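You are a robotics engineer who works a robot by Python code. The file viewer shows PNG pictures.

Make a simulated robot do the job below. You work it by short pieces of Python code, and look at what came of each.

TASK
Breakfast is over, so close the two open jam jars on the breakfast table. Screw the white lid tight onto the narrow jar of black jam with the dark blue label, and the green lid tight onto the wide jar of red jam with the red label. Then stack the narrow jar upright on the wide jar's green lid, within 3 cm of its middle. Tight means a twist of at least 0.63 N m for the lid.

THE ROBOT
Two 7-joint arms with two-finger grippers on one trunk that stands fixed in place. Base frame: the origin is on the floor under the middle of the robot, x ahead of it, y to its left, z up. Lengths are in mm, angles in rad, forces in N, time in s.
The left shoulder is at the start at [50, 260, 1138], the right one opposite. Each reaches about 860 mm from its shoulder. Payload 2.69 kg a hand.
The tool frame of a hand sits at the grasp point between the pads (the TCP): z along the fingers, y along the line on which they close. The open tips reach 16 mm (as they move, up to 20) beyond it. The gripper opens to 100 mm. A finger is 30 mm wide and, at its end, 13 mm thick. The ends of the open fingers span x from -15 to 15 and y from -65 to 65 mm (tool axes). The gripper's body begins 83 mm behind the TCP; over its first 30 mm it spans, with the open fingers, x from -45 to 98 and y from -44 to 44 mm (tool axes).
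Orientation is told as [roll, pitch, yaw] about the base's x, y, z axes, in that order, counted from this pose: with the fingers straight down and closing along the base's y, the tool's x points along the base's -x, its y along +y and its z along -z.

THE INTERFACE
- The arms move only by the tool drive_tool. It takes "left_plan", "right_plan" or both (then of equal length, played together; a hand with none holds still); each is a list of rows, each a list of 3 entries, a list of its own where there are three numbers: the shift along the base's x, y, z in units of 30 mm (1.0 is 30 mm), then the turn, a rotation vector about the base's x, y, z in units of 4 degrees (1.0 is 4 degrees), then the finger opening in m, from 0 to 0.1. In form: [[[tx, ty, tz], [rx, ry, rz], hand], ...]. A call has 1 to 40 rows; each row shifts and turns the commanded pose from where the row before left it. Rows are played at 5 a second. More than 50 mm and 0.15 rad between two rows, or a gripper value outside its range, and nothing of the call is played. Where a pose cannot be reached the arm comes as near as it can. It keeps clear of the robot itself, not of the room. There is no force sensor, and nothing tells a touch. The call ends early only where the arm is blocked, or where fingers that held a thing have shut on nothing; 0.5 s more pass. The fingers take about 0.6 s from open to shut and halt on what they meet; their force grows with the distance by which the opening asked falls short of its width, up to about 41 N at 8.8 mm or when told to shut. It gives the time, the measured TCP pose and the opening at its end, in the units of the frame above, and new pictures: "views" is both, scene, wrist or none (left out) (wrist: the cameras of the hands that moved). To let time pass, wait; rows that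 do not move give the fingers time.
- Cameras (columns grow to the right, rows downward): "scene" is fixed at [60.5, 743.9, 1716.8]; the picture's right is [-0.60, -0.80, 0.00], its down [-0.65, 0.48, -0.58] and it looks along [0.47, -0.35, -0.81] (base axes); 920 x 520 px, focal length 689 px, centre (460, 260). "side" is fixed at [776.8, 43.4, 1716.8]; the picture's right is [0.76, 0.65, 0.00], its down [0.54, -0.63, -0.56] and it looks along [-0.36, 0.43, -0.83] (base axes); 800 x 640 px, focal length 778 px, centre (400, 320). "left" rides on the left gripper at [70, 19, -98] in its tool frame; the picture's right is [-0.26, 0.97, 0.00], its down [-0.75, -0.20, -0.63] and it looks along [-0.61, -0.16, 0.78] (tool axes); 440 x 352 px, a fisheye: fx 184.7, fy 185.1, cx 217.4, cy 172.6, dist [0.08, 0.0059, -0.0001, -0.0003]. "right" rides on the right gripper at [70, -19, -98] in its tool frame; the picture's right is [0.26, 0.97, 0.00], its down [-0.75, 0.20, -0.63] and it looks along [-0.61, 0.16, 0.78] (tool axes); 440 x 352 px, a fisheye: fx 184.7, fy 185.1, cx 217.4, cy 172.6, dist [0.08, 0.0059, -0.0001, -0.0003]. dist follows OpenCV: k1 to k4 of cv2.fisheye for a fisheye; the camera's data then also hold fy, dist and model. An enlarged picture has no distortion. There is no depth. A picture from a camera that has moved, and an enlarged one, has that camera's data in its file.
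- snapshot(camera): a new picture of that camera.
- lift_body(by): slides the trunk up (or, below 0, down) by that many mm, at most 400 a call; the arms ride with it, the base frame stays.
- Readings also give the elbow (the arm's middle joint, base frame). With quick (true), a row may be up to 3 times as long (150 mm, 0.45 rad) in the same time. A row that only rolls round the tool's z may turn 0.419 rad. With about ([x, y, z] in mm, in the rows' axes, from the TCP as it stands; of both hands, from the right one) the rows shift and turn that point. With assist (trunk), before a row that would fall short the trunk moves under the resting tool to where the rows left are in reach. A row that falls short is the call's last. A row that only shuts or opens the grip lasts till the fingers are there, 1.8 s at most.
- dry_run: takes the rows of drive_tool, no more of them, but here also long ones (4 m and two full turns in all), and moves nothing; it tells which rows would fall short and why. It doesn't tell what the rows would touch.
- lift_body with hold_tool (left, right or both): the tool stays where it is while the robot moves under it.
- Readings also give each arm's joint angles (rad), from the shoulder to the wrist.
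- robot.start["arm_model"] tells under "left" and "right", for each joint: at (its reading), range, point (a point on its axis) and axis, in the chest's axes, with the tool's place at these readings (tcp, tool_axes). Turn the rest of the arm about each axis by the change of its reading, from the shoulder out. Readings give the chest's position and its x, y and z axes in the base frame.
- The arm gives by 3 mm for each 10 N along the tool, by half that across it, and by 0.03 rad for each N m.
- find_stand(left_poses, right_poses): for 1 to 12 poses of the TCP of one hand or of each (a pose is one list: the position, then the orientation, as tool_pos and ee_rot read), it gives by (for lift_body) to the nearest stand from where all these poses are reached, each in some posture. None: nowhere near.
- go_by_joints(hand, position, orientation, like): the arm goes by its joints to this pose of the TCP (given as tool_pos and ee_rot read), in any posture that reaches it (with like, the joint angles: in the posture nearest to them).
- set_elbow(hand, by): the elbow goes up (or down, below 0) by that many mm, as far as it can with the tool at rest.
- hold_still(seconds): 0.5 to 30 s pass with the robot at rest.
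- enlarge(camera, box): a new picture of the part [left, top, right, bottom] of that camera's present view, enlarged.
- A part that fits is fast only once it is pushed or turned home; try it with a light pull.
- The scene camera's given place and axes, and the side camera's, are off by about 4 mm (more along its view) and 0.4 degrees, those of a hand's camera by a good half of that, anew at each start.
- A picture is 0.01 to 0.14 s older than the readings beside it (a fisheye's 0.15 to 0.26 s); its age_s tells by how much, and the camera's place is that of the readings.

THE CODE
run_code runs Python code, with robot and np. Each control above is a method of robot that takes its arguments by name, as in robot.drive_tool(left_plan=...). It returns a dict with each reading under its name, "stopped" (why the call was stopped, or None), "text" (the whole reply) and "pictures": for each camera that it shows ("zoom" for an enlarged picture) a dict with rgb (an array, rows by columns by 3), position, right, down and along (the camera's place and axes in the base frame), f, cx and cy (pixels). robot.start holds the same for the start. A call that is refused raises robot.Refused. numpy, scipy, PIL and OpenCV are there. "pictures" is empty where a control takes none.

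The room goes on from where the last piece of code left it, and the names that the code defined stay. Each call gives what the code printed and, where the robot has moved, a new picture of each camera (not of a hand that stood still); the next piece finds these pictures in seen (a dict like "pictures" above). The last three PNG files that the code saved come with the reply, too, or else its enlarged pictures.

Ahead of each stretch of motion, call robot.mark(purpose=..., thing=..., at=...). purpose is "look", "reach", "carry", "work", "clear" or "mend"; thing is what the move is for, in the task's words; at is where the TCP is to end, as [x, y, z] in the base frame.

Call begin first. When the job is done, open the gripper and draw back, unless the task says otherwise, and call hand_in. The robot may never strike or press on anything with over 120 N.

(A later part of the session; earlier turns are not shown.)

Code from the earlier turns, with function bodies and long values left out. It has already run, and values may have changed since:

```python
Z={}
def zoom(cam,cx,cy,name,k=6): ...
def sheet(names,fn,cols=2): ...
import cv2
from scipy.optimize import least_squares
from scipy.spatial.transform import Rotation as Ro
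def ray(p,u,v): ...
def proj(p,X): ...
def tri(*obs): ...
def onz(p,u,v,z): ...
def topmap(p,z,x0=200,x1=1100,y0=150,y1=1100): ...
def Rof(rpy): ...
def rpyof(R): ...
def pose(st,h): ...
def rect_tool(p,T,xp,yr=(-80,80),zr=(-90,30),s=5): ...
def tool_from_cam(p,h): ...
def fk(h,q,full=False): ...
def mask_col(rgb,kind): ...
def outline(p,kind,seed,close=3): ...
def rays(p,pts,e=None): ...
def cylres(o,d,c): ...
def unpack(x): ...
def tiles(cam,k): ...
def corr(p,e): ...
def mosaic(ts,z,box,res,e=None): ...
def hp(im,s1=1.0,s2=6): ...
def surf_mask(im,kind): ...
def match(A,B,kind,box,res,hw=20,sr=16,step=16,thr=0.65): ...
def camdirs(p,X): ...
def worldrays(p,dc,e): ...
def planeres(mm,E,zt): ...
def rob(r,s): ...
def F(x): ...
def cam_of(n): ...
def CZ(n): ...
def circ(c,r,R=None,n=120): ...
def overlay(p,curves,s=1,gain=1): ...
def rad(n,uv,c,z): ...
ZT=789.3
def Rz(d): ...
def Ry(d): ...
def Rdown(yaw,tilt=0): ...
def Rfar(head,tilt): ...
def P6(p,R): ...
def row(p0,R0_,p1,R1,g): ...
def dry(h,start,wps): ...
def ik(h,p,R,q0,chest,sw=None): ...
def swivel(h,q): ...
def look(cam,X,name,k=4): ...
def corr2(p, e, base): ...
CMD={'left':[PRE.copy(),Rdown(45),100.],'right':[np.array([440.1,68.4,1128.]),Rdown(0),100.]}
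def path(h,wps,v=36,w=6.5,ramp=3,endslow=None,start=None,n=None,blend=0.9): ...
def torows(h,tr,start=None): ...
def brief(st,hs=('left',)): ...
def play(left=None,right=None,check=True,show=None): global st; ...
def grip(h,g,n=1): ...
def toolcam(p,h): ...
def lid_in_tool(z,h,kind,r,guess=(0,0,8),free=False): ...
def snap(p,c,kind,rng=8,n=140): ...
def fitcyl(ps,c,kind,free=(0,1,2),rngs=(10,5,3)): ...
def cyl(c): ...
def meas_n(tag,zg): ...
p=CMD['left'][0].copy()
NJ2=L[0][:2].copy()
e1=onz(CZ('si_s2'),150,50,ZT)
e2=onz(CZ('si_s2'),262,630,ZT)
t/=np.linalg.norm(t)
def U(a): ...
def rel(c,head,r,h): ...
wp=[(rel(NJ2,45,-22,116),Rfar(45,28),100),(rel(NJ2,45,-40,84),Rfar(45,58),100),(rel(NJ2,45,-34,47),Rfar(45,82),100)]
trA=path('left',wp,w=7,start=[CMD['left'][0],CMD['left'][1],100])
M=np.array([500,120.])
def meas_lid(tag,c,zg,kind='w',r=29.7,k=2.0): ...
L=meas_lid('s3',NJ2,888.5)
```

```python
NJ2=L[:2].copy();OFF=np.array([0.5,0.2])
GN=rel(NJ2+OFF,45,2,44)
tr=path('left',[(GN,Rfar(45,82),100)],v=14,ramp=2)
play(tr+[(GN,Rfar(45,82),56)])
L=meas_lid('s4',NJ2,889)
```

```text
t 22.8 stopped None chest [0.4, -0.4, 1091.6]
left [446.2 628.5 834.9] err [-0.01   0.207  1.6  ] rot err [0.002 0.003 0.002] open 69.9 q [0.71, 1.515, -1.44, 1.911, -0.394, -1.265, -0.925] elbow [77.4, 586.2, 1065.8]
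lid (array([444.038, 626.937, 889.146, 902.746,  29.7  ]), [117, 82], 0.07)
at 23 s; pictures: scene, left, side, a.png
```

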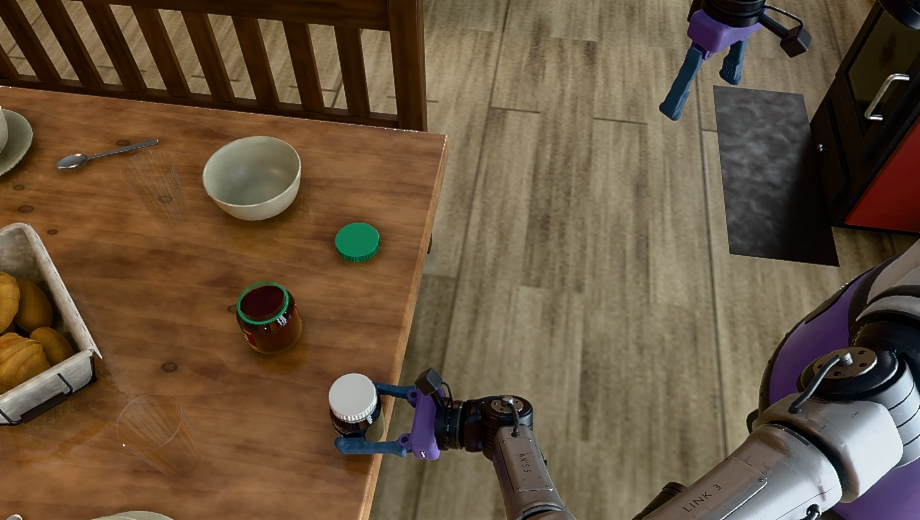

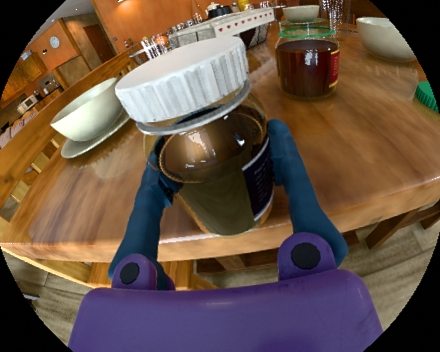

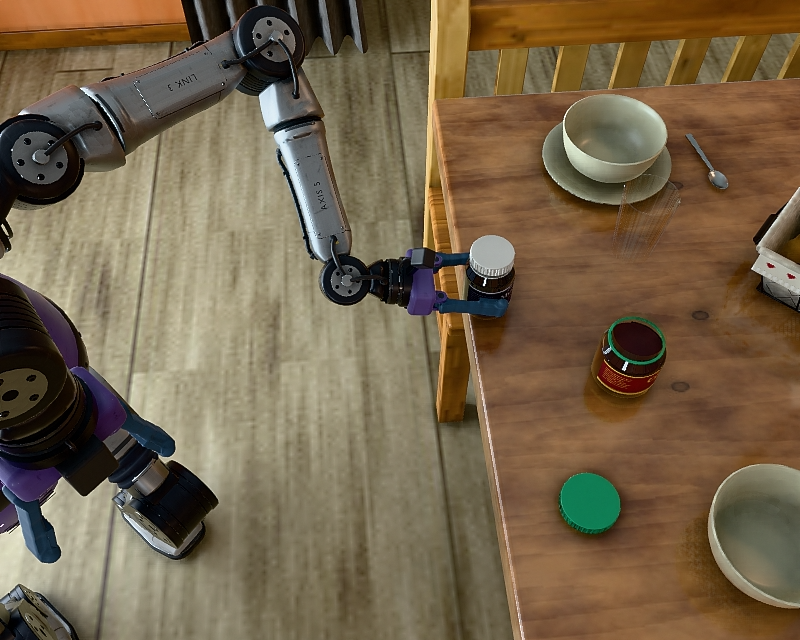

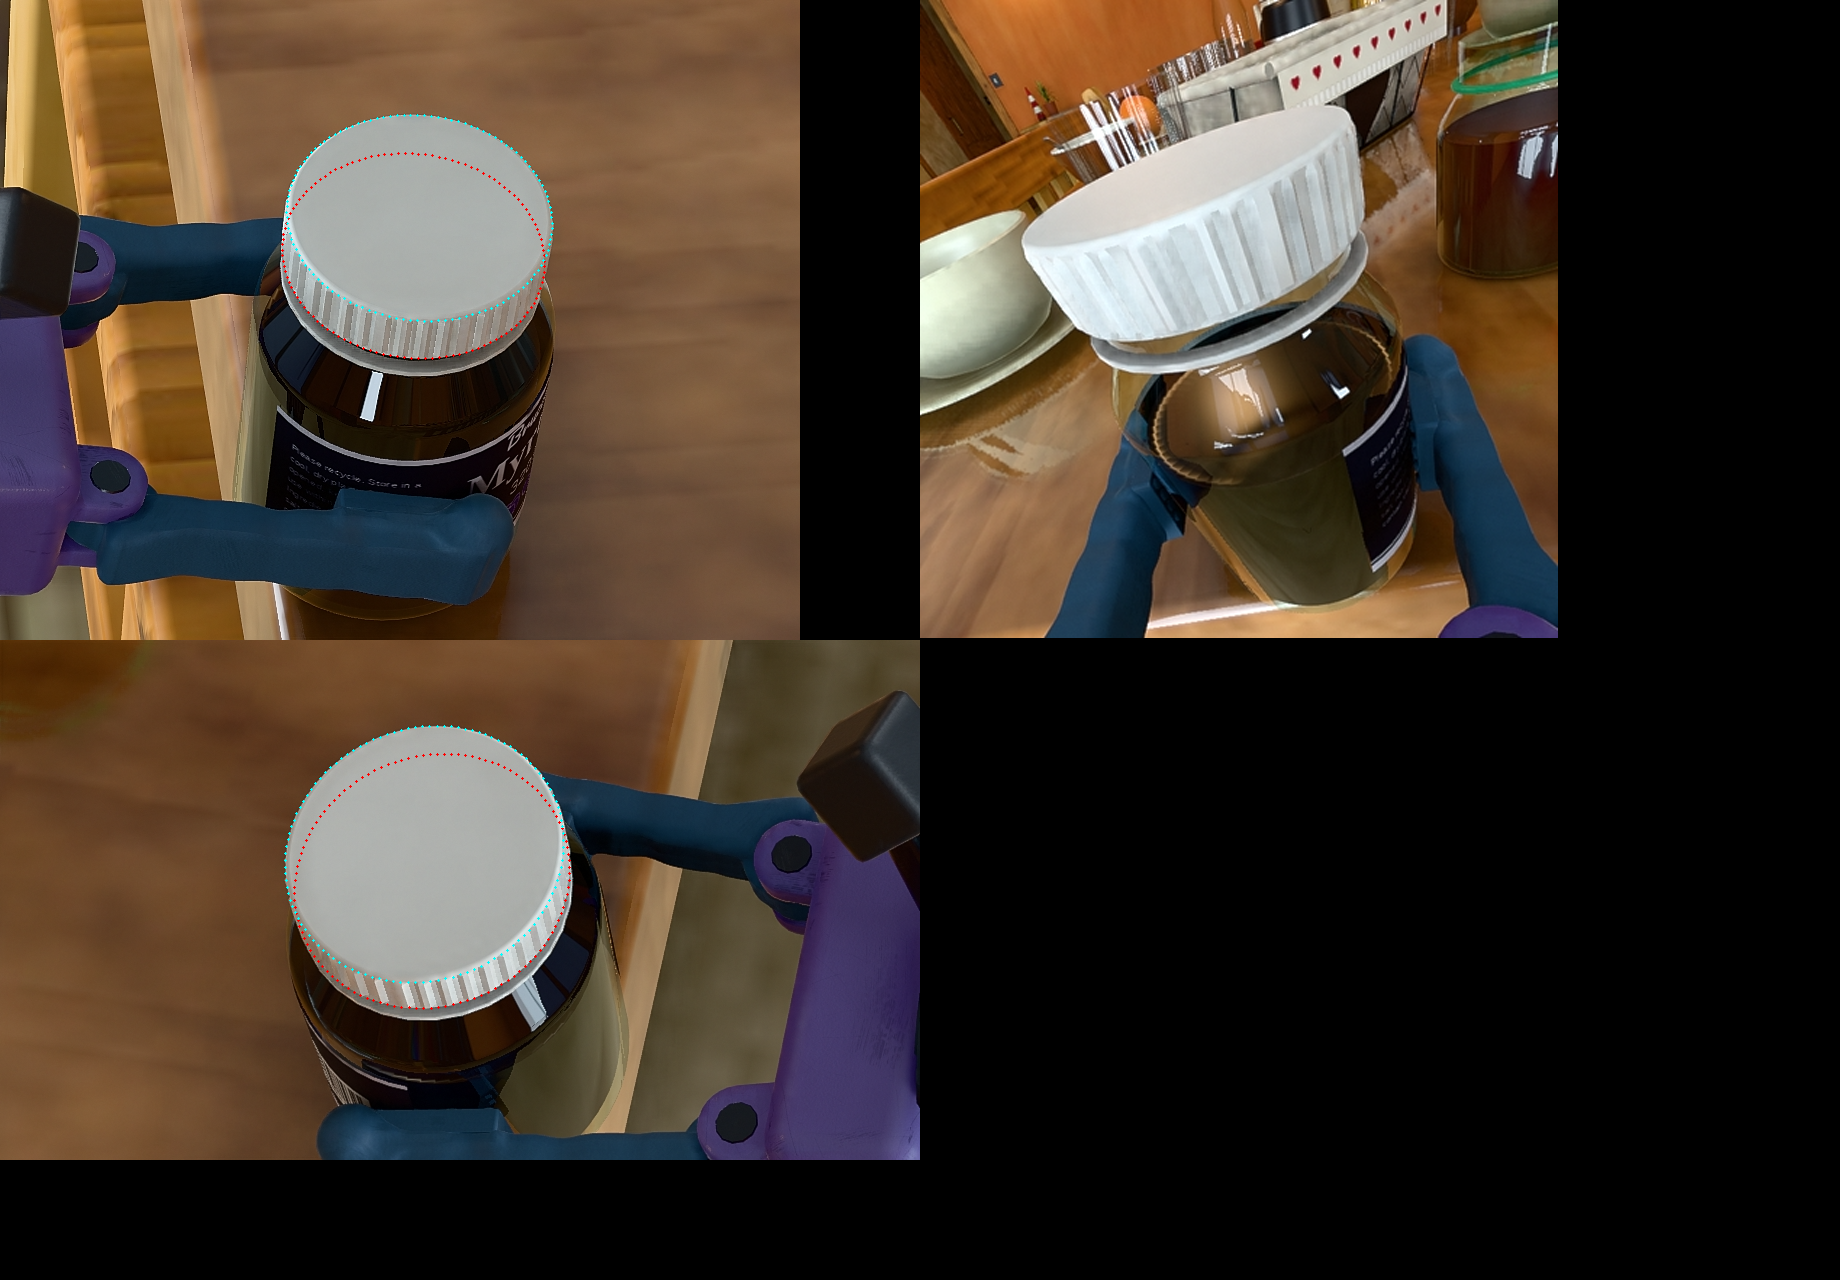

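```python
MN=rel(M,-30,2,70)
tl=path('left',[(GN+[0,0,28],Rfar(45,82),56),(rel([500,480],22,2,76),Rfar(22,82),56),(rel([520,290],-5,2,72),Rfar(-5,82),56),(MN,Rfar(-30,82),56)],v=30,ramp=4,endslow=5)
trr=path('right',[([*M,1005],Rdown(50),88)],n=len(tl),ramp=6)
robot.mark(purpose='carry',thing='narrow jar',at=[float(v) for v in MN])
play(tl,trr)
L=meas_lid('m1',M,914.5)
```

```text
t 28.6 stopped None chest [0.7, -0.1, 1093.3]
left [501.3 119.3 862.5] err [-0.432  0.3    3.2  ] rot err [-0.003  0.005 -0.002] open 64.1 q [0.901, 0.935, -1.531, 2.149, -0.618, -0.73, -1.433] elbow [216.6, 513.7, 964.3]
right [ 500.1  119.4 1004.5] err [ 0.1 -0.6 -0.5] rot err [ 0.003  0.003 -0.005] open 87.8 q [1.806, -0.234, -1.541, 0.915, -1.37, 1.689, -2.847] elbow [356.6, -164.5, 1169.4]
lid (array([499.437, 123.517, 917.78 , 931.38 ,  29.7  ]), [0, 11], 0.37)
at 29 s; pictures: scene, right, left, side, a.png
```

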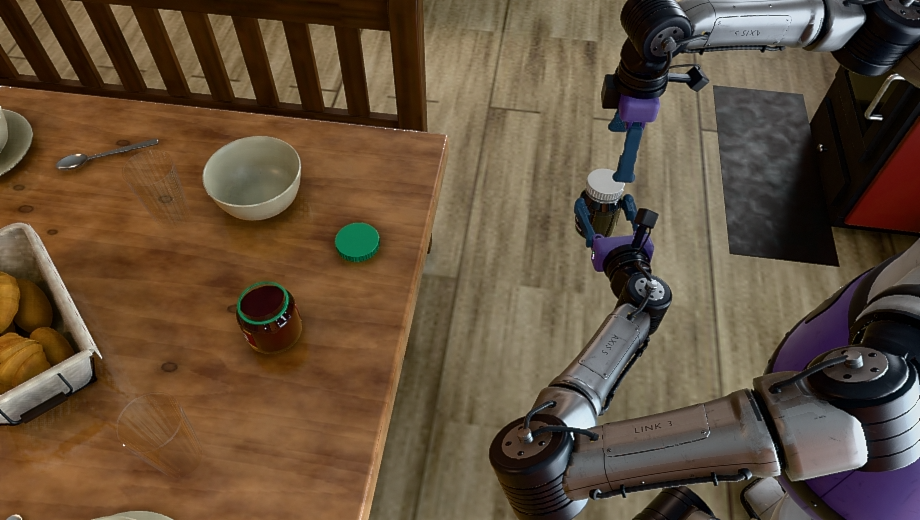

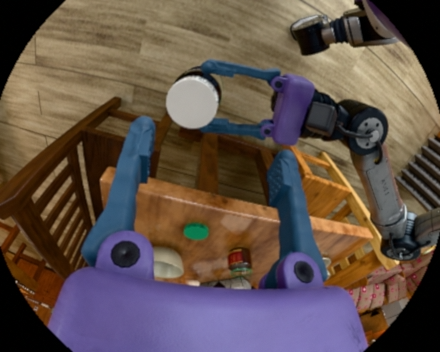

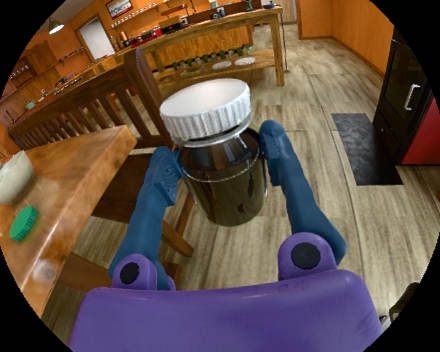

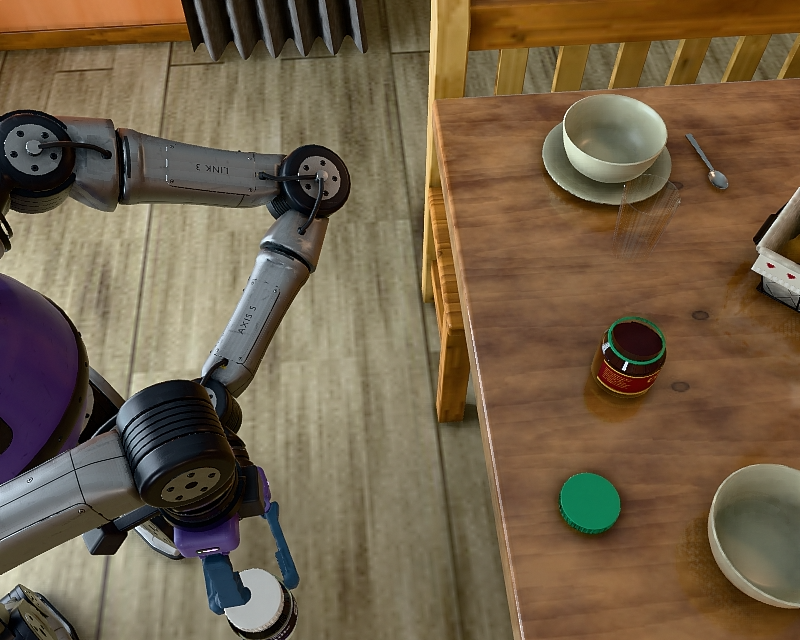

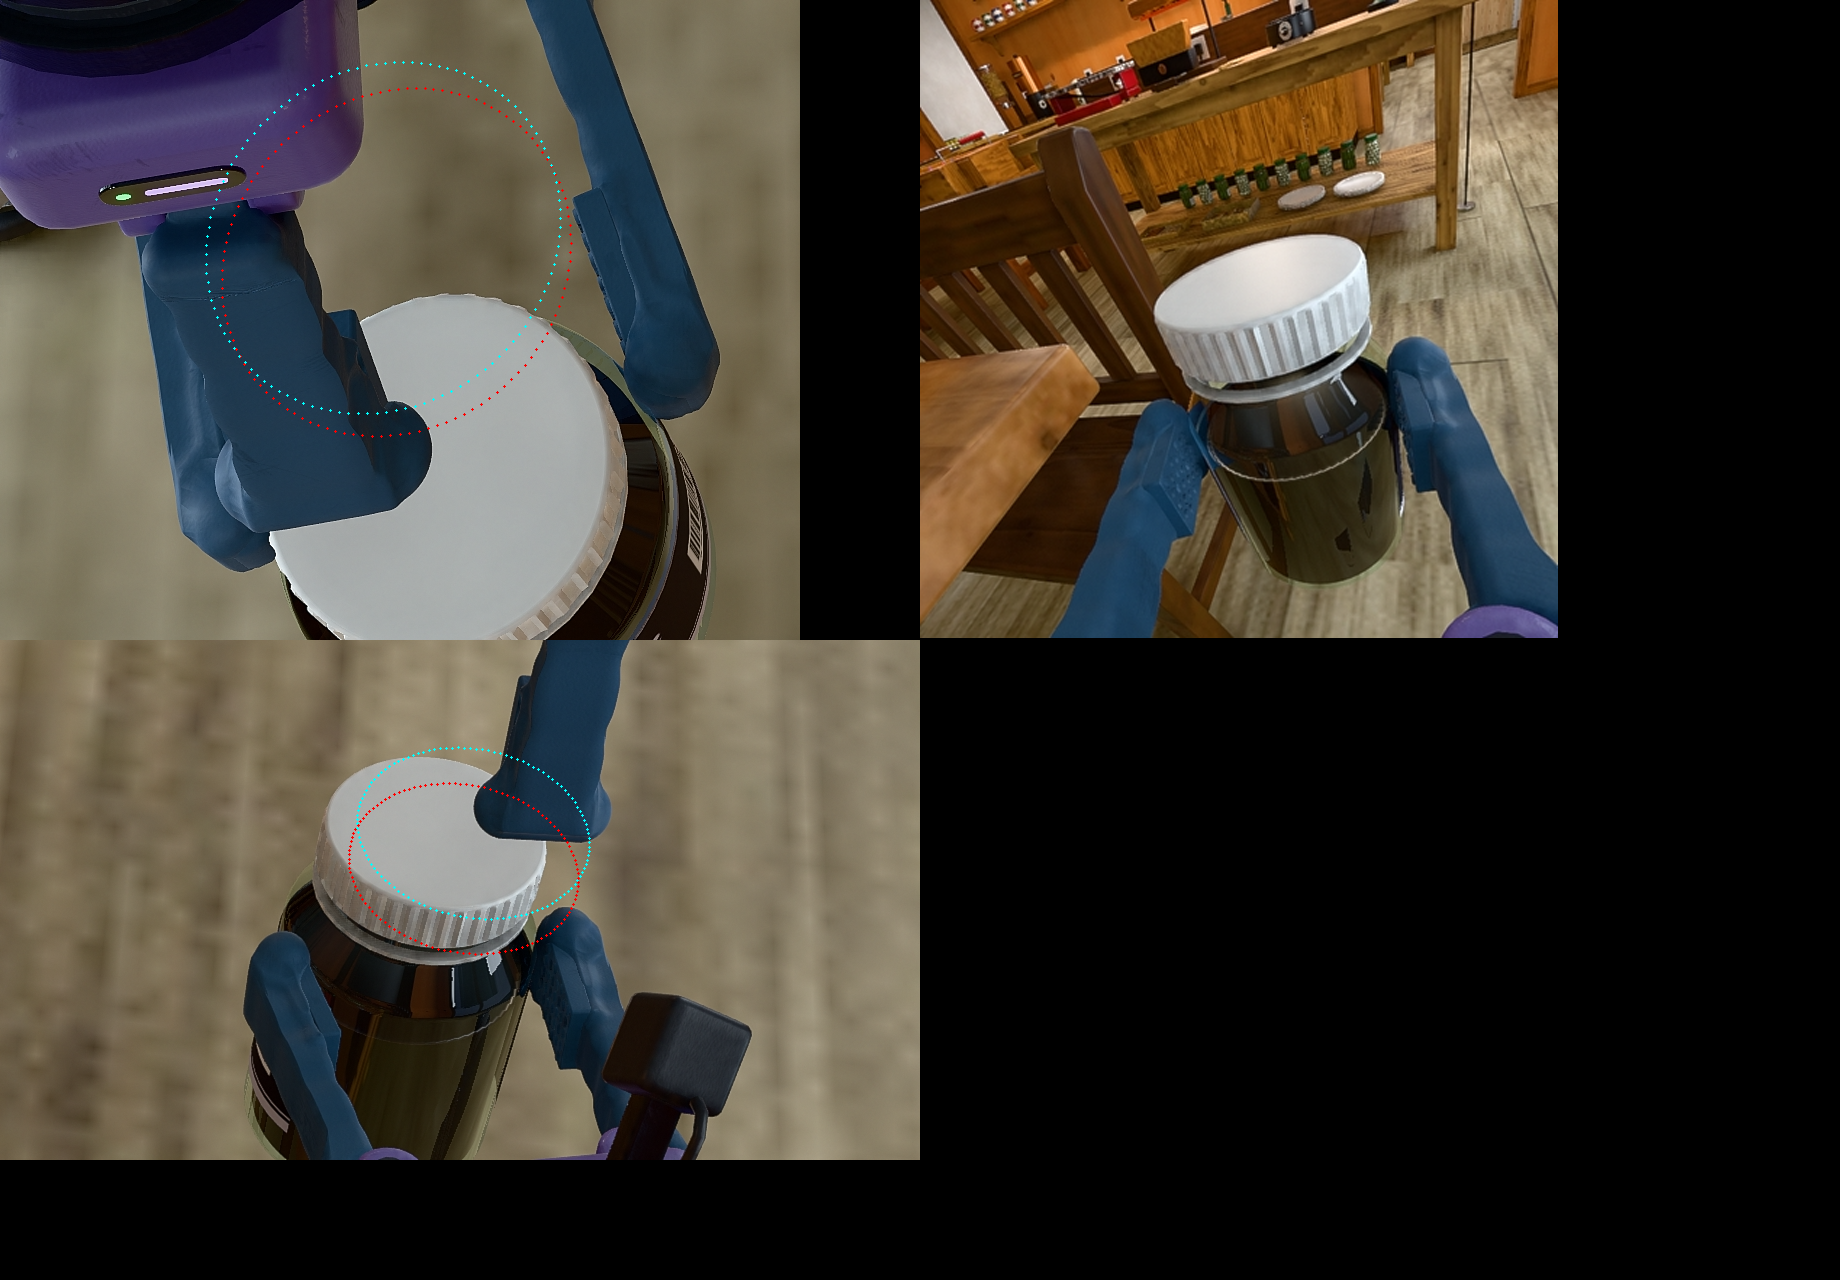

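```python
s_=robot.snapshot(camera='left');print(s_['text'],s_.get('clock'))
A=Z['l_m1']['base']['rgb'];B=s_['pictures']['left']['rgb']
g=lambda im:im[70:230,160:270].mean(2).astype(np.float32)
print('shift',cv2.phaseCorrelate(g(A),g(B)),Z['l_m1']['base']['age_s'])
X,er=tri((CZ('si_m1'),442,472),(CZ('sc_m1'),436,196));print(X,er)
look('right',X,'r_m1',3);look('side',X-[0,0,20],'si_m1b',5);look('scene',X-[0,0,50],'sc_m1b',6);look('left',X-[0,0,45],'l_m1b',2.0)
L=fitcyl([CZ('si_m1b'),CZ('sc_m1b')],[X[0],X[1],X[2]-13.6,X[2],29.7],'w');print(L)
q=toolcam(Z['r_m1'],'right');Xt=CMD['right'][1].T@(X-CMD['right'][0]);print(Xt)
Lt=fitcyl([q],[Xt[0],Xt[1],Xt[2],Xt[2]+13.6,29.7],'w');print(Lt)
c=L[0];cc=cyl(c)+[circ([c[0],c[1],c[2]-99.6],33.3),circ([c[0],c[1],c[2]-21.5],35)]
sheet([overlay(CZ('si_m1b'),cc),overlay(q,cyl(Lt[0]),1.45),overlay(CZ('sc_m1b'),cc),overlay(CZ('l_m1b'),cc,1.45)],'a.png')
```

```text
taken None
shift ((-0.011549072489437151, 0.007718637843751708), 0.9991328053176403) 0.223
[524.197 105.221 896.187] [0.4, 0.4]
(array([524.023, 105.178, 884.423, 898.023,  29.7  ]), [61, 70], 0.19)
[ -4.232 -28.036 108.813]
(array([ -1.335, -25.909, 104.32 , 117.92 ,  29.7  ]), [141], 0.19)
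at 29 s; pictures: a.png
```

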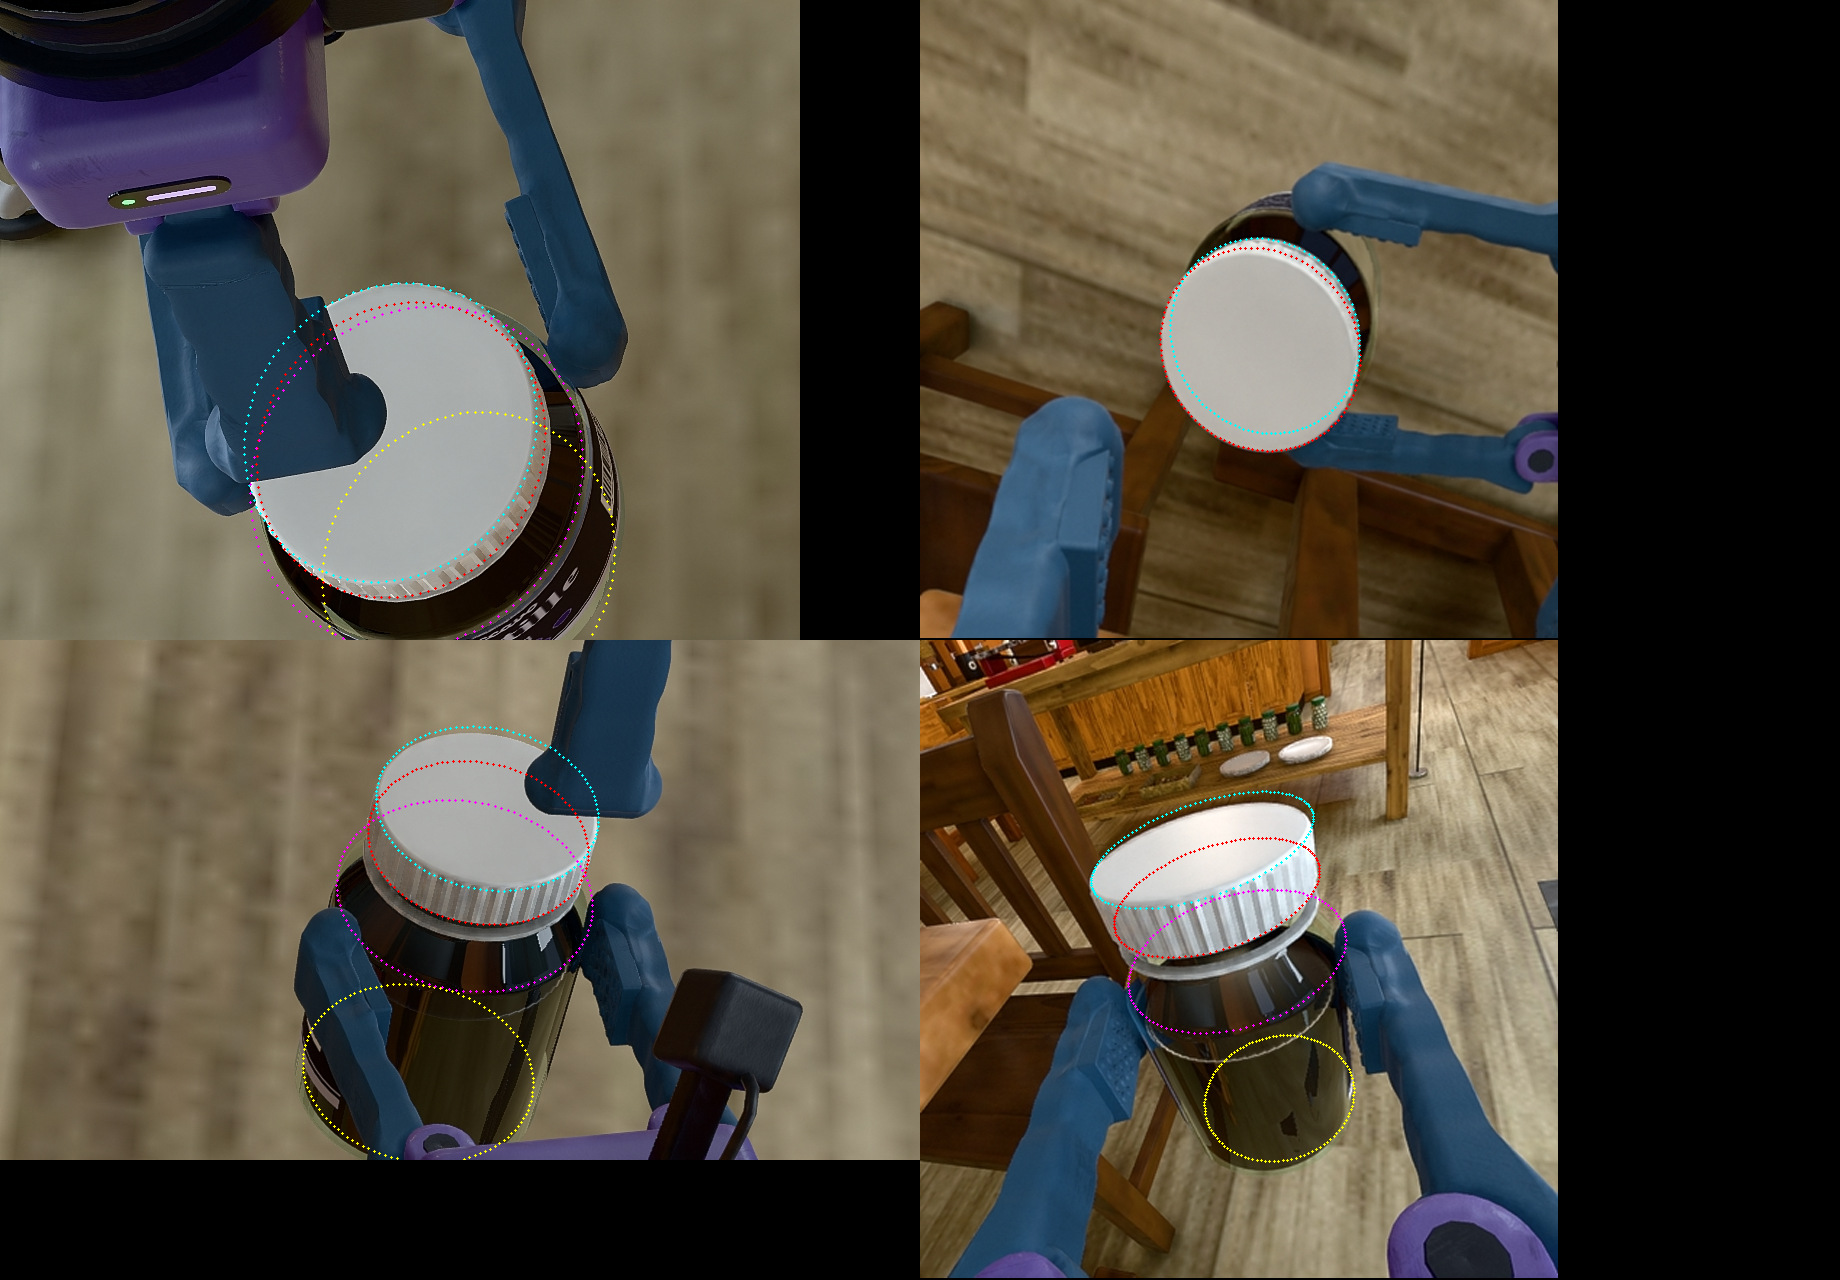

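```python
def inframe(p,o,R):
    q=dict(p);q['position']=R.T@(np.array(p['position'])-o)
    for k in('right','down','along'):q[k]=R.T@p[k]
    return q
def Rtilt(a): return Ro.from_rotvec([a[0],a[1],0]).as_matrix()
def fitlid(ps,top,r,kind,h=13.6,tilt=(0,0),rngs=(10,6,4,3),extra=None):
    x=np.r_[top,tilt];c=[0,0,-h,0,r]
    for rg in rngs:
        S=[(p,snap(inframe(p,x[:3],Rtilt(x[3:])),c,kind,rg)) for p in ps]
        def f(x):
            res=[cylres(*rays(inframe(p,x[:3],Rtilt(x[3:])),s),c) for p,s in S if len(s)>3]
            for p,s,cc in (extra or []): res+= [cylres(*rays(inframe(p,x[:3],Rtilt(x[3:])),s),cc)]*5
            return np.concatenate(res)
        rr=least_squares(f,x,loss='cauchy',f_scale=.3,x_scale=[1,1,1,.02,.02]);x=rr.x
    return x,[len(s) for p,s in S],round(float(np.median(abs(rr.fun))),2)
J=fitlid([CZ('si_m1b'),CZ('sc_m1b')],[524,105.2,896.7],29.7,'w',tilt=(.03,.05));print(J)
x=J[0];RJ=Rtilt(x[3:]);base=x[:3]+RJ@[0,0,-113.3]
def unwrap(p,base,R,r,h=80):
    A,Hh=np.meshgrid(np.radians(np.arange(0,360,.25)),np.arange(h,0,-.25))
    N=np.c_[np.cos(A).ravel(),np.sin(A).ravel(),0*A.ravel()];X=(N*r+np.c_[0*N[:,:2],Hh.ravel()])@R.T+base
    uv=(proj(p,X)-.5).astype(np.float32);im=cv2.remap(p['rgb'],uv[:,0].reshape(A.shape),uv[:,1].reshape(A.shape),cv2.INTER_LINEAR)
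    im[(((p['position']-X)*(N@R.T)).sum(1)<0).reshape(A.shape)]=0
    im=np.clip(im*1.6,0,255).astype(np.uint8)
    for a in range(0,360,30): cv2.line(im,(a*4,0),(a*4,20),(255,255,0));cv2.putText(im,str(a),(a*4+2,14),0,.4,(255,255,0))
    return im
sheet([unwrap(CZ('si_s4'),[*NJ2,789.5],Rz(45),35),unwrap(CZ('sc_s3'),[*NJ2,789.5],Rz(45),35),unwrap(CZ('si_m1b'),base,RJ@Rz(-30),35),unwrap(CZ('sc_m1b'),base,RJ@Rz(-30),35)],'b.png',1)
cc=[circ(x[:3],29.7,RJ),circ(x[:3]+RJ@[0,0,-13.6],29.7,RJ),circ(base,33.3,RJ)]
sheet([overlay(CZ('si_m1b'),cc),overlay(CZ('r_m1'),cc,1.45),overlay(CZ('sc_m1b'),cc),overlay(CZ('l_m1b'),cc,1.45)],'a.png')
print([t[2] for t in tl][:12]);print(np.array([t[0] for t in tl[:9]]))
```

```text
(array([524.193, 105.046, 897.199,   0.035,   0.039]), [61, 77], 0.08)
[np.float64(56.0), np.float64(56.0), np.float64(56.0), np.float64(56.0), np.float64(56.0), np.float64(56.0), np.float64(56.0), np.float64(56.0), np.float64(56.0), np.float64(56.0), np.float64(56.0), np.float64(56.0)]
[[446.21  628.293 837.826]
 [446.21  628.293 852.106]
 [446.374 627.954 861.636]
 [451.134 617.879 862.994]
 [462.428 592.936 864.094]
 [476.683 559.177 864.79 ]
 [490.477 522.347 865.164]
 [500.386 488.193 865.295]
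 [505.472 459.128 865.185]]
at 29 s; pictures: b.png, a.png
```

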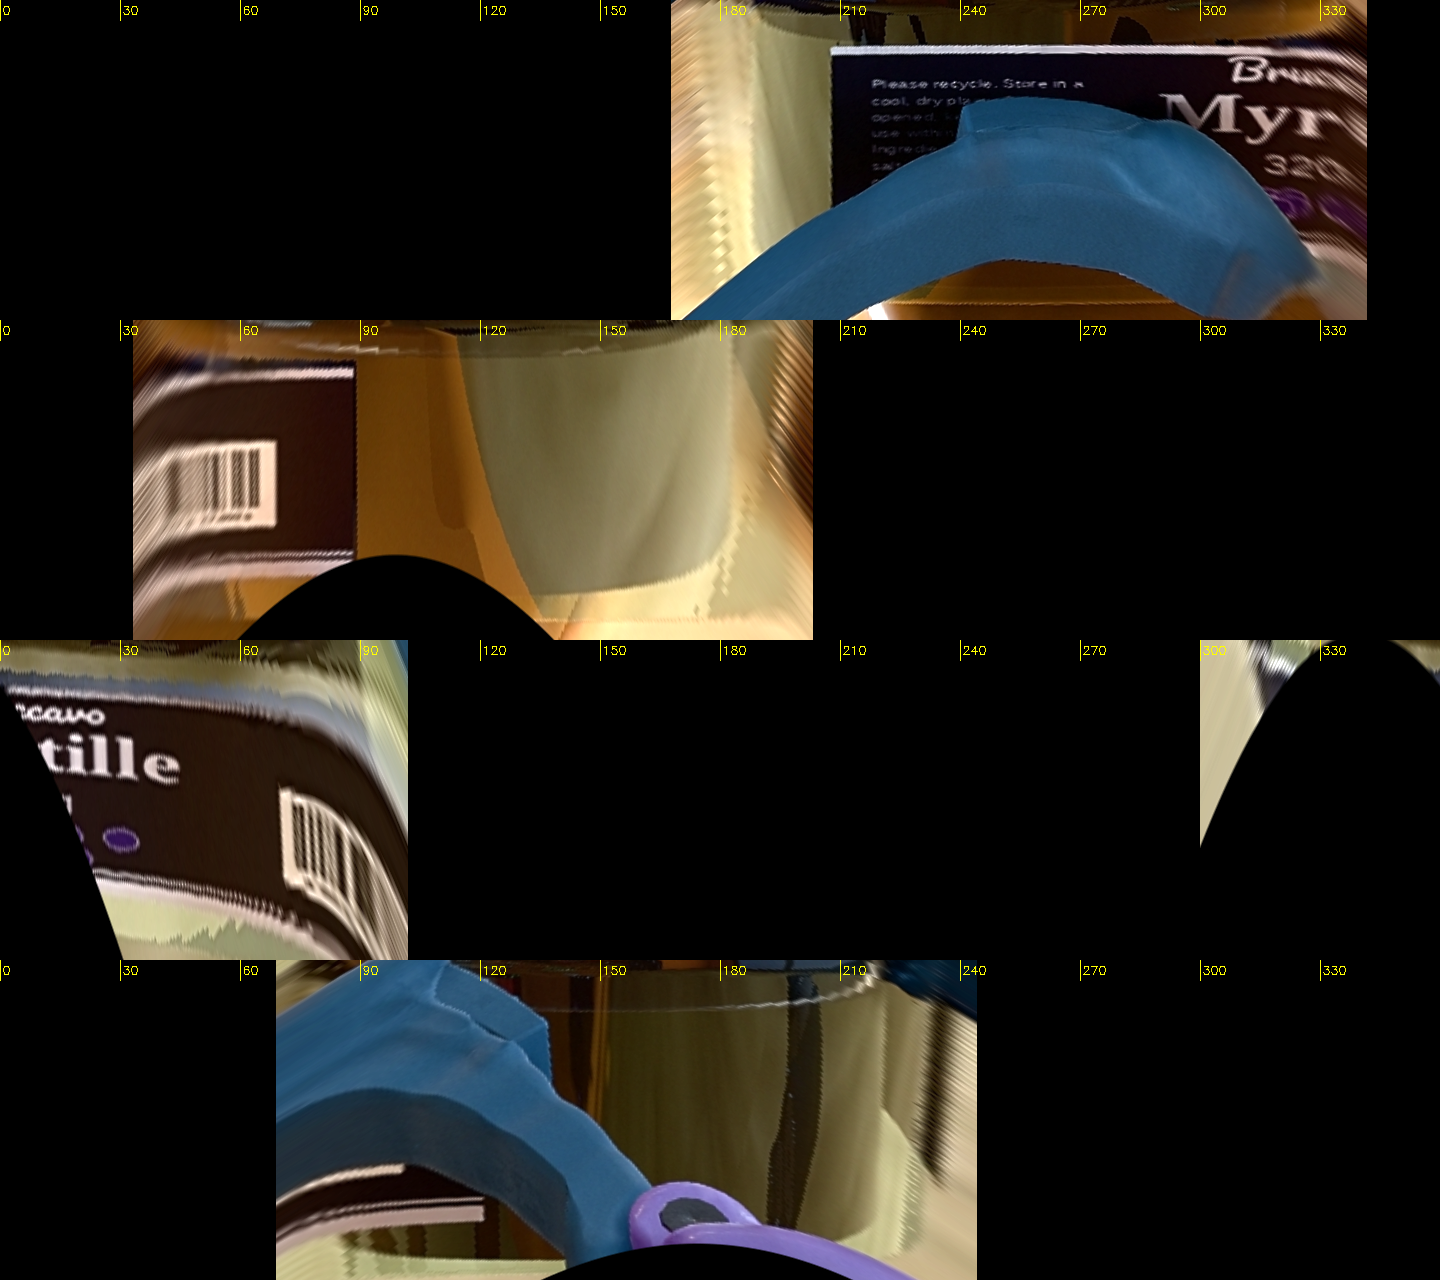

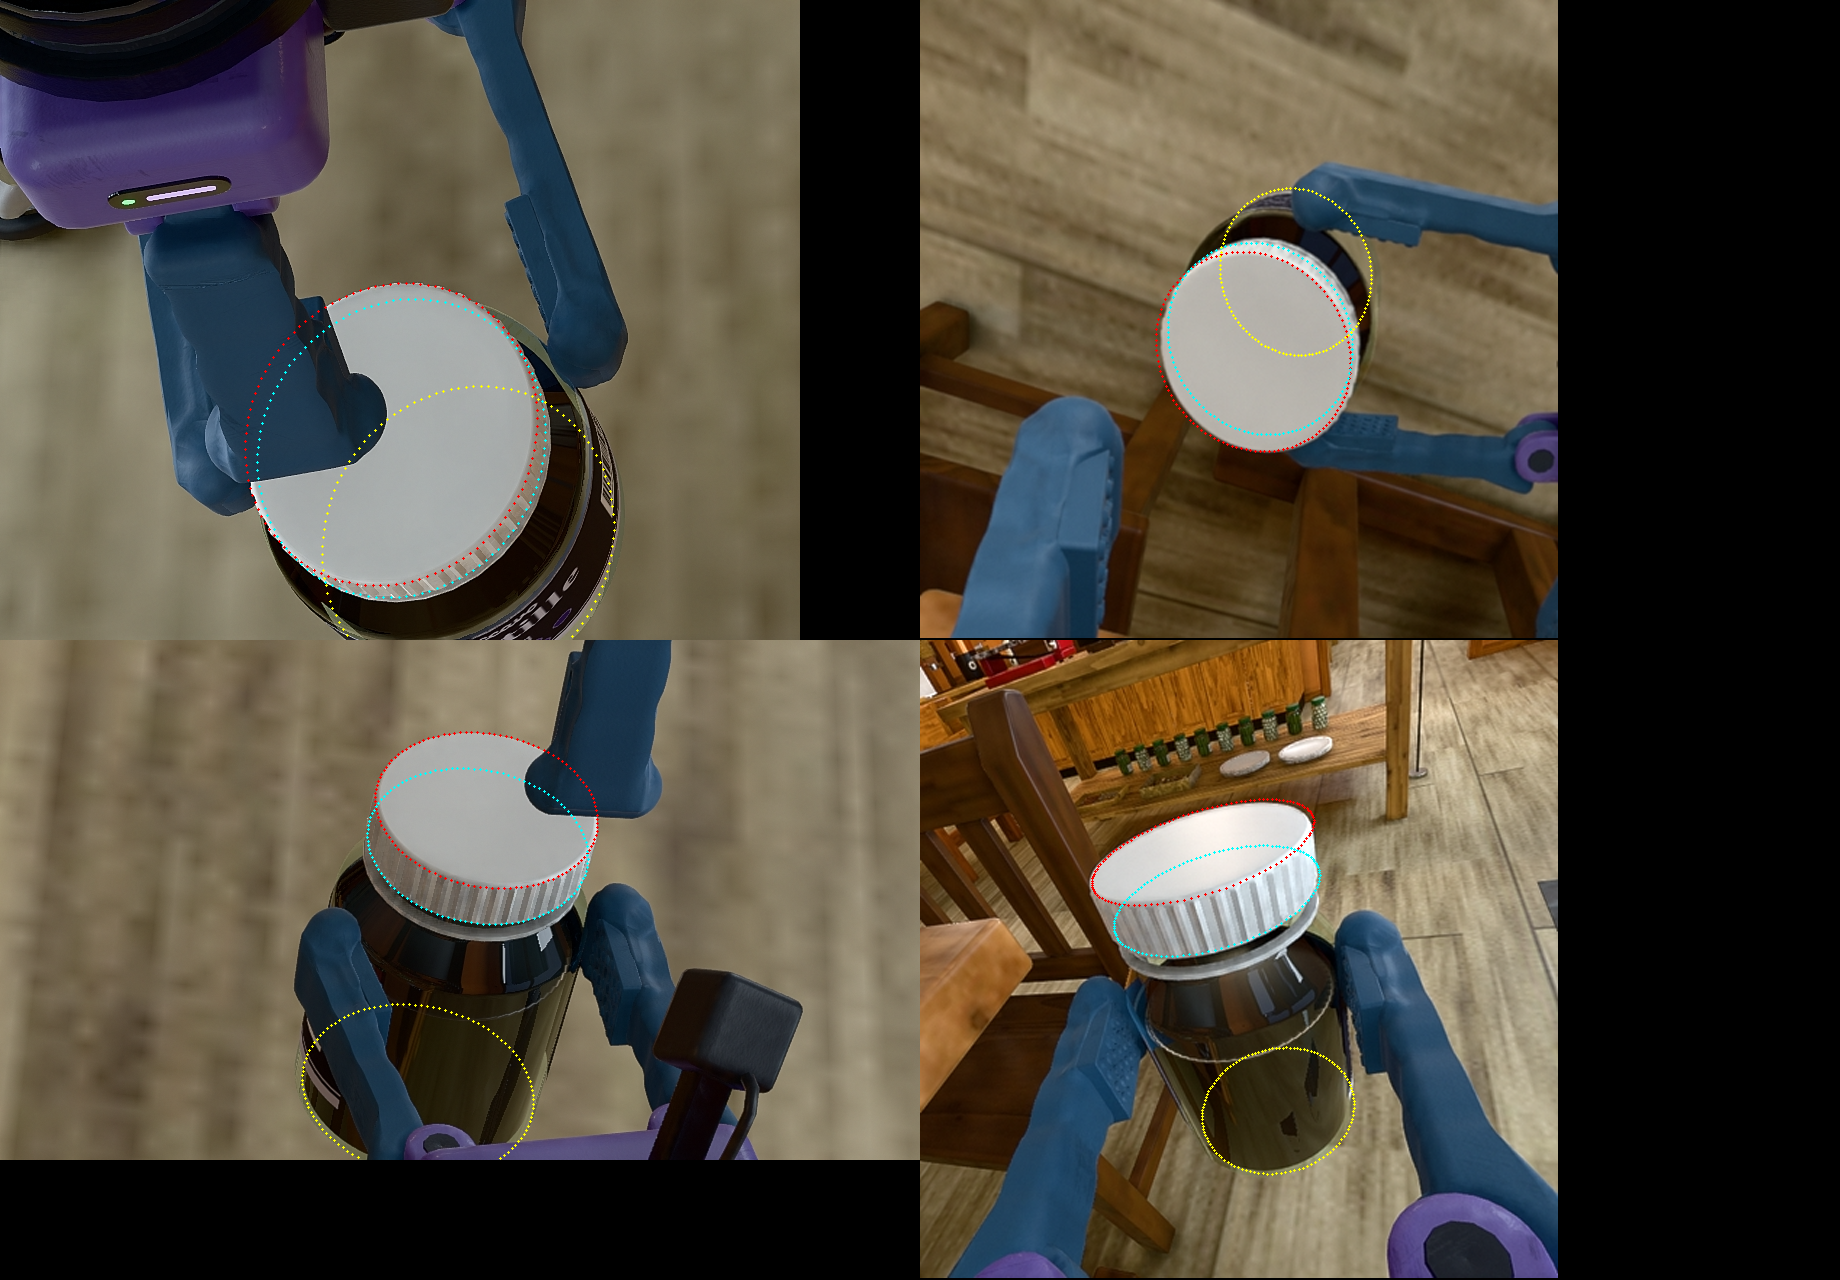

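```python
def onx(q,uv,xp):
    o,d=ray(q,*uv);return o+d*(xp-o[0])/d[0]
pins={'left':[('lf1',(239,317)),('lf2',(166,302))],'right':[('rf1',(279,297)),('rf2',(198,312))]}
for h in pins: print(h,[onx(toolcam(Z[n],h),uv,13) for n,uv in pins[h]])
Rr=CMD['right'][1];Pr=CMD['right'][0]
def fingers(P,R,g):
    a=np.radians((g-60)*15.4/40);out=[]
    for s in(-1,1):
        for x_ in(-8.5,8.5):
            c=np.array([x_,s*(32.5+87*np.sin(a)+3.5*np.cos(a)),-73.5+87*np.cos(a)-3.5*np.sin(a)]);out.append(R@c+P)
    return out
def balls(p,cs,r=6.5):
    out=[]
    for c in cs:
        d=c-p['position'];d/=np.linalg.norm(d);a=np.cross(d,[0,0,1]);a/=np.linalg.norm(a);out.append(circ(c,r,np.c_[a,np.cross(d,a),d],40))
    return [np.vstack(out)]
cs=fingers(Pr,Rr,88)+fingers(CMD['left'][0],CMD['left'][1],64)
look('scene',Pr,'sc_rr',6)
sheet([overlay(CZ(n),balls(CZ(n),cs),1,1.5) for n in('si_m1b','sc_rr','sc_m1b')],'a.png')
top=x[:3].copy();ax=RJ[:,2];RG=RJ@Rdown(53)
print(dry('right',CMD['right'][:2],[(top+ax*35,RG),(top-ax*45,RG)]))
```

```text
left [array([ 13.   , -31.764, -74.72 ]), array([ 13.   ,  30.428, -74.488])]
right [array([ 13.   , -30.867, -74.71 ]), array([ 13.   ,  33.307, -74.55 ])]
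every row is in reach
at 29 s; pictures: scene, side, a.png
```

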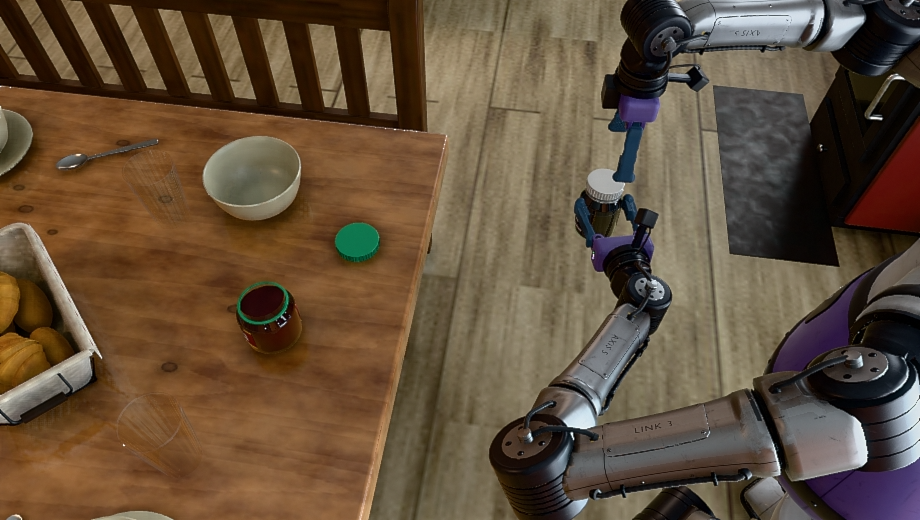

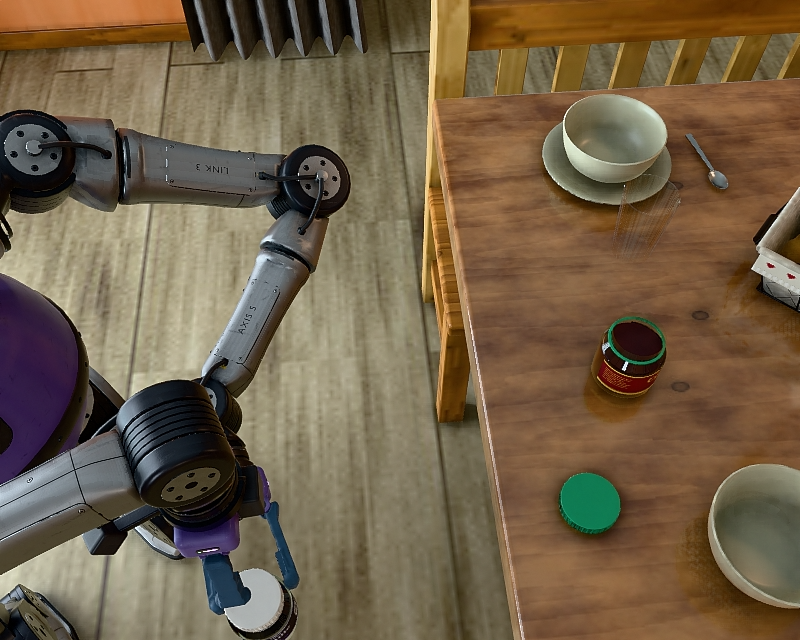

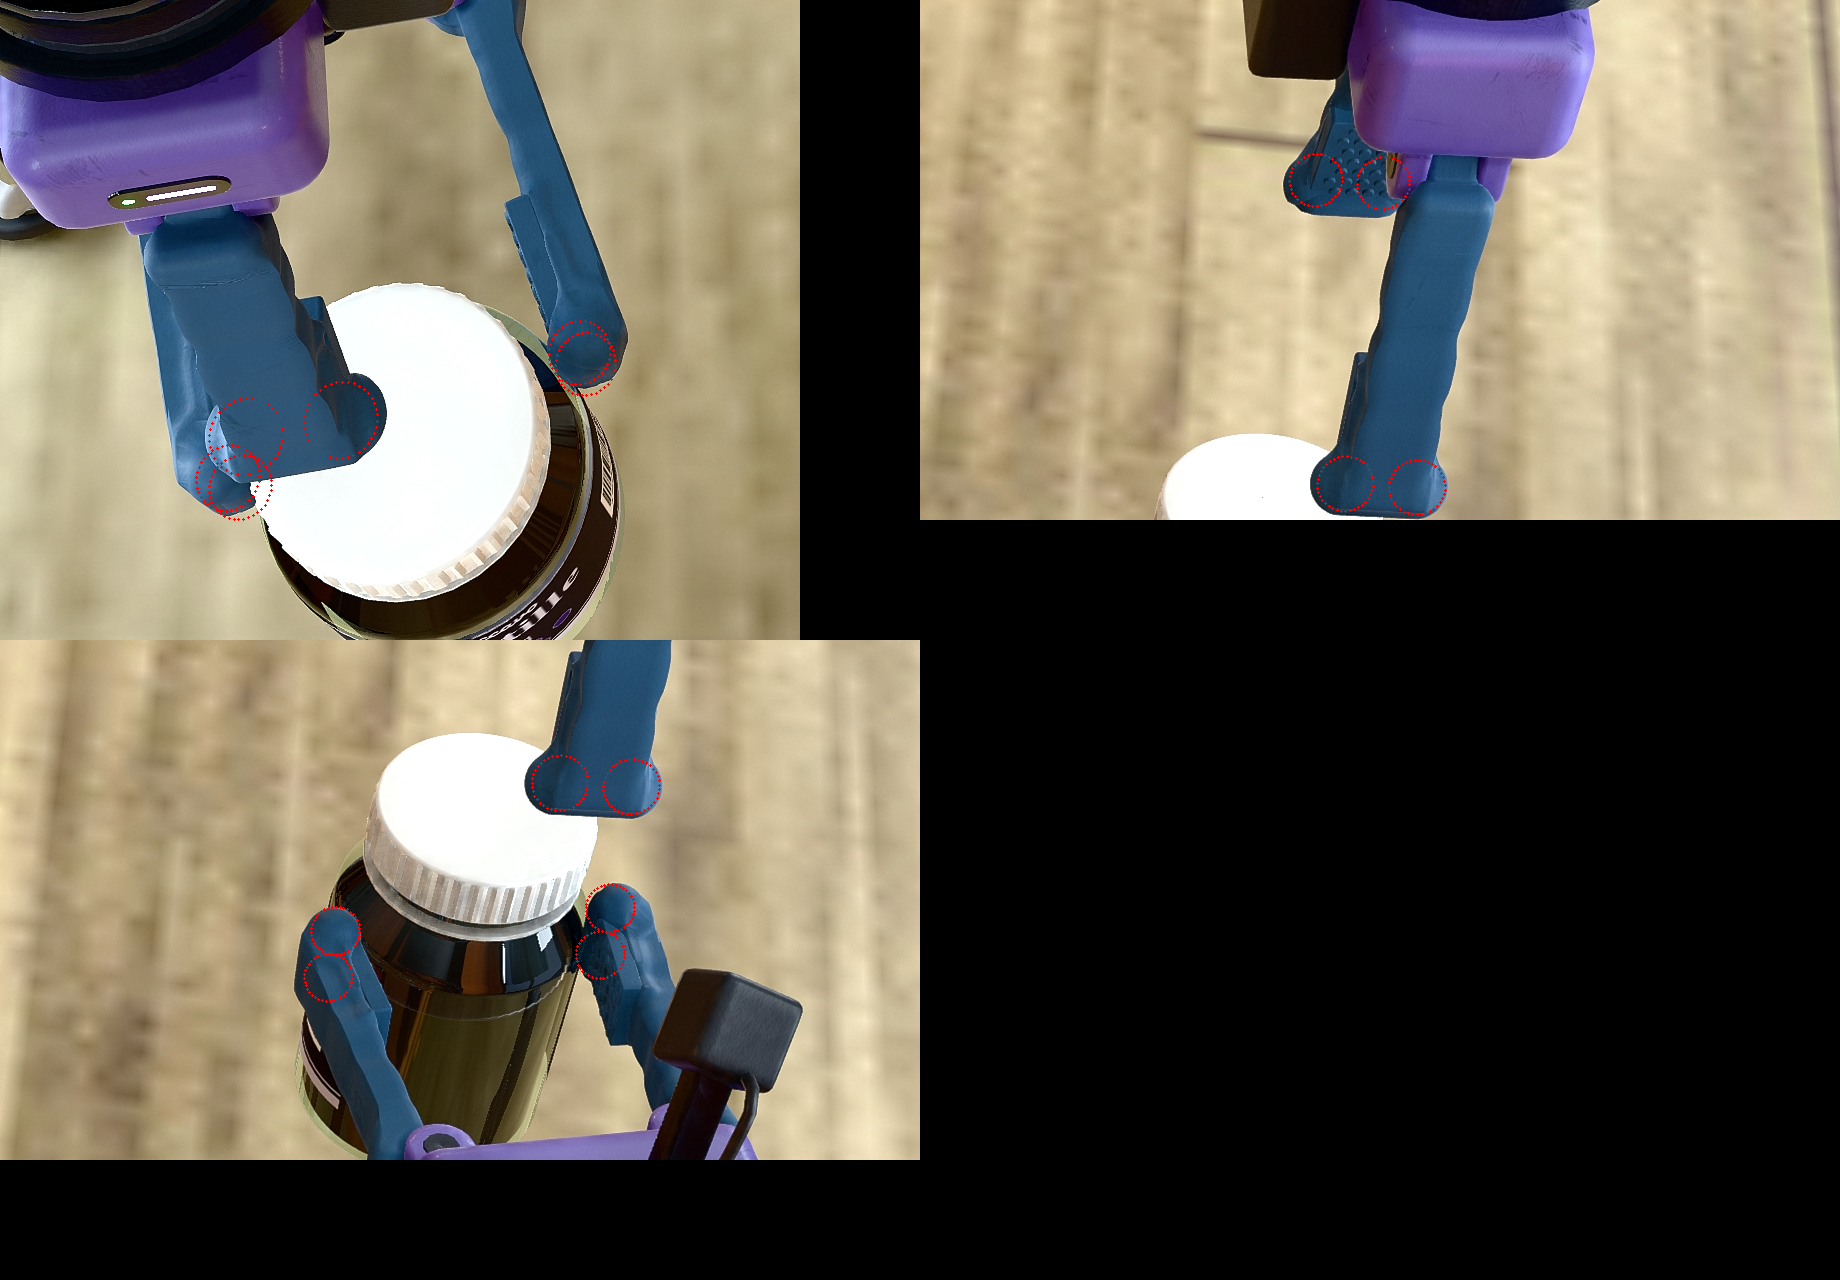

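```python
bias=np.array([-1.2,0.1,0])
GR=top-ax*45+bias
robot.mark(purpose='mend',thing='narrow jar',at=[float(v) for v in GR])
play(right=path('right',[(top+ax*40+bias,RG,90),(GR,RG,90)],v=34,ramp=2,endslow=3),show=('left','right'))
def views(tag,X,curves=[],kl=2.0,kr=2.0):
    look('right',X,'r_'+tag,kr);look('side',X,'si_'+tag,4);look('scene',X,'sc_'+tag,6);look('left',X,'l_'+tag,kl)
    sheet([overlay(CZ('si_'+tag),curves,1,1.2),overlay(CZ('r_'+tag),[],1.45),overlay(CZ('sc_'+tag),curves,1,1.2),overlay(CZ('l_'+tag),[],1.45)],'a.png')
views('m2',top-ax*40,cc)
```

```text
t 30.5 stopped None chest [0.7, -0.1, 1093.3]
left [501.4 119.3 862.5] err [-0.332  0.3    3.2  ] rot err [-0.005  0.003 -0.004] open 64.1 q [0.901, 0.935, -1.531, 2.149, -0.618, -0.73, -1.433] elbow [216.6, 513.7, 964.3]
right [522.1 106.3 851.5] err [ 0.857 -0.44  -0.761] rot err [0.    0.002 0.001] open 87.8 q [1.545, -0.194, -1.665, 0.916, -1.485, 1.47, -2.962] elbow [372.5, -176.7, 1083.1]
at 31 s; pictures: scene, right, side, a.png
```

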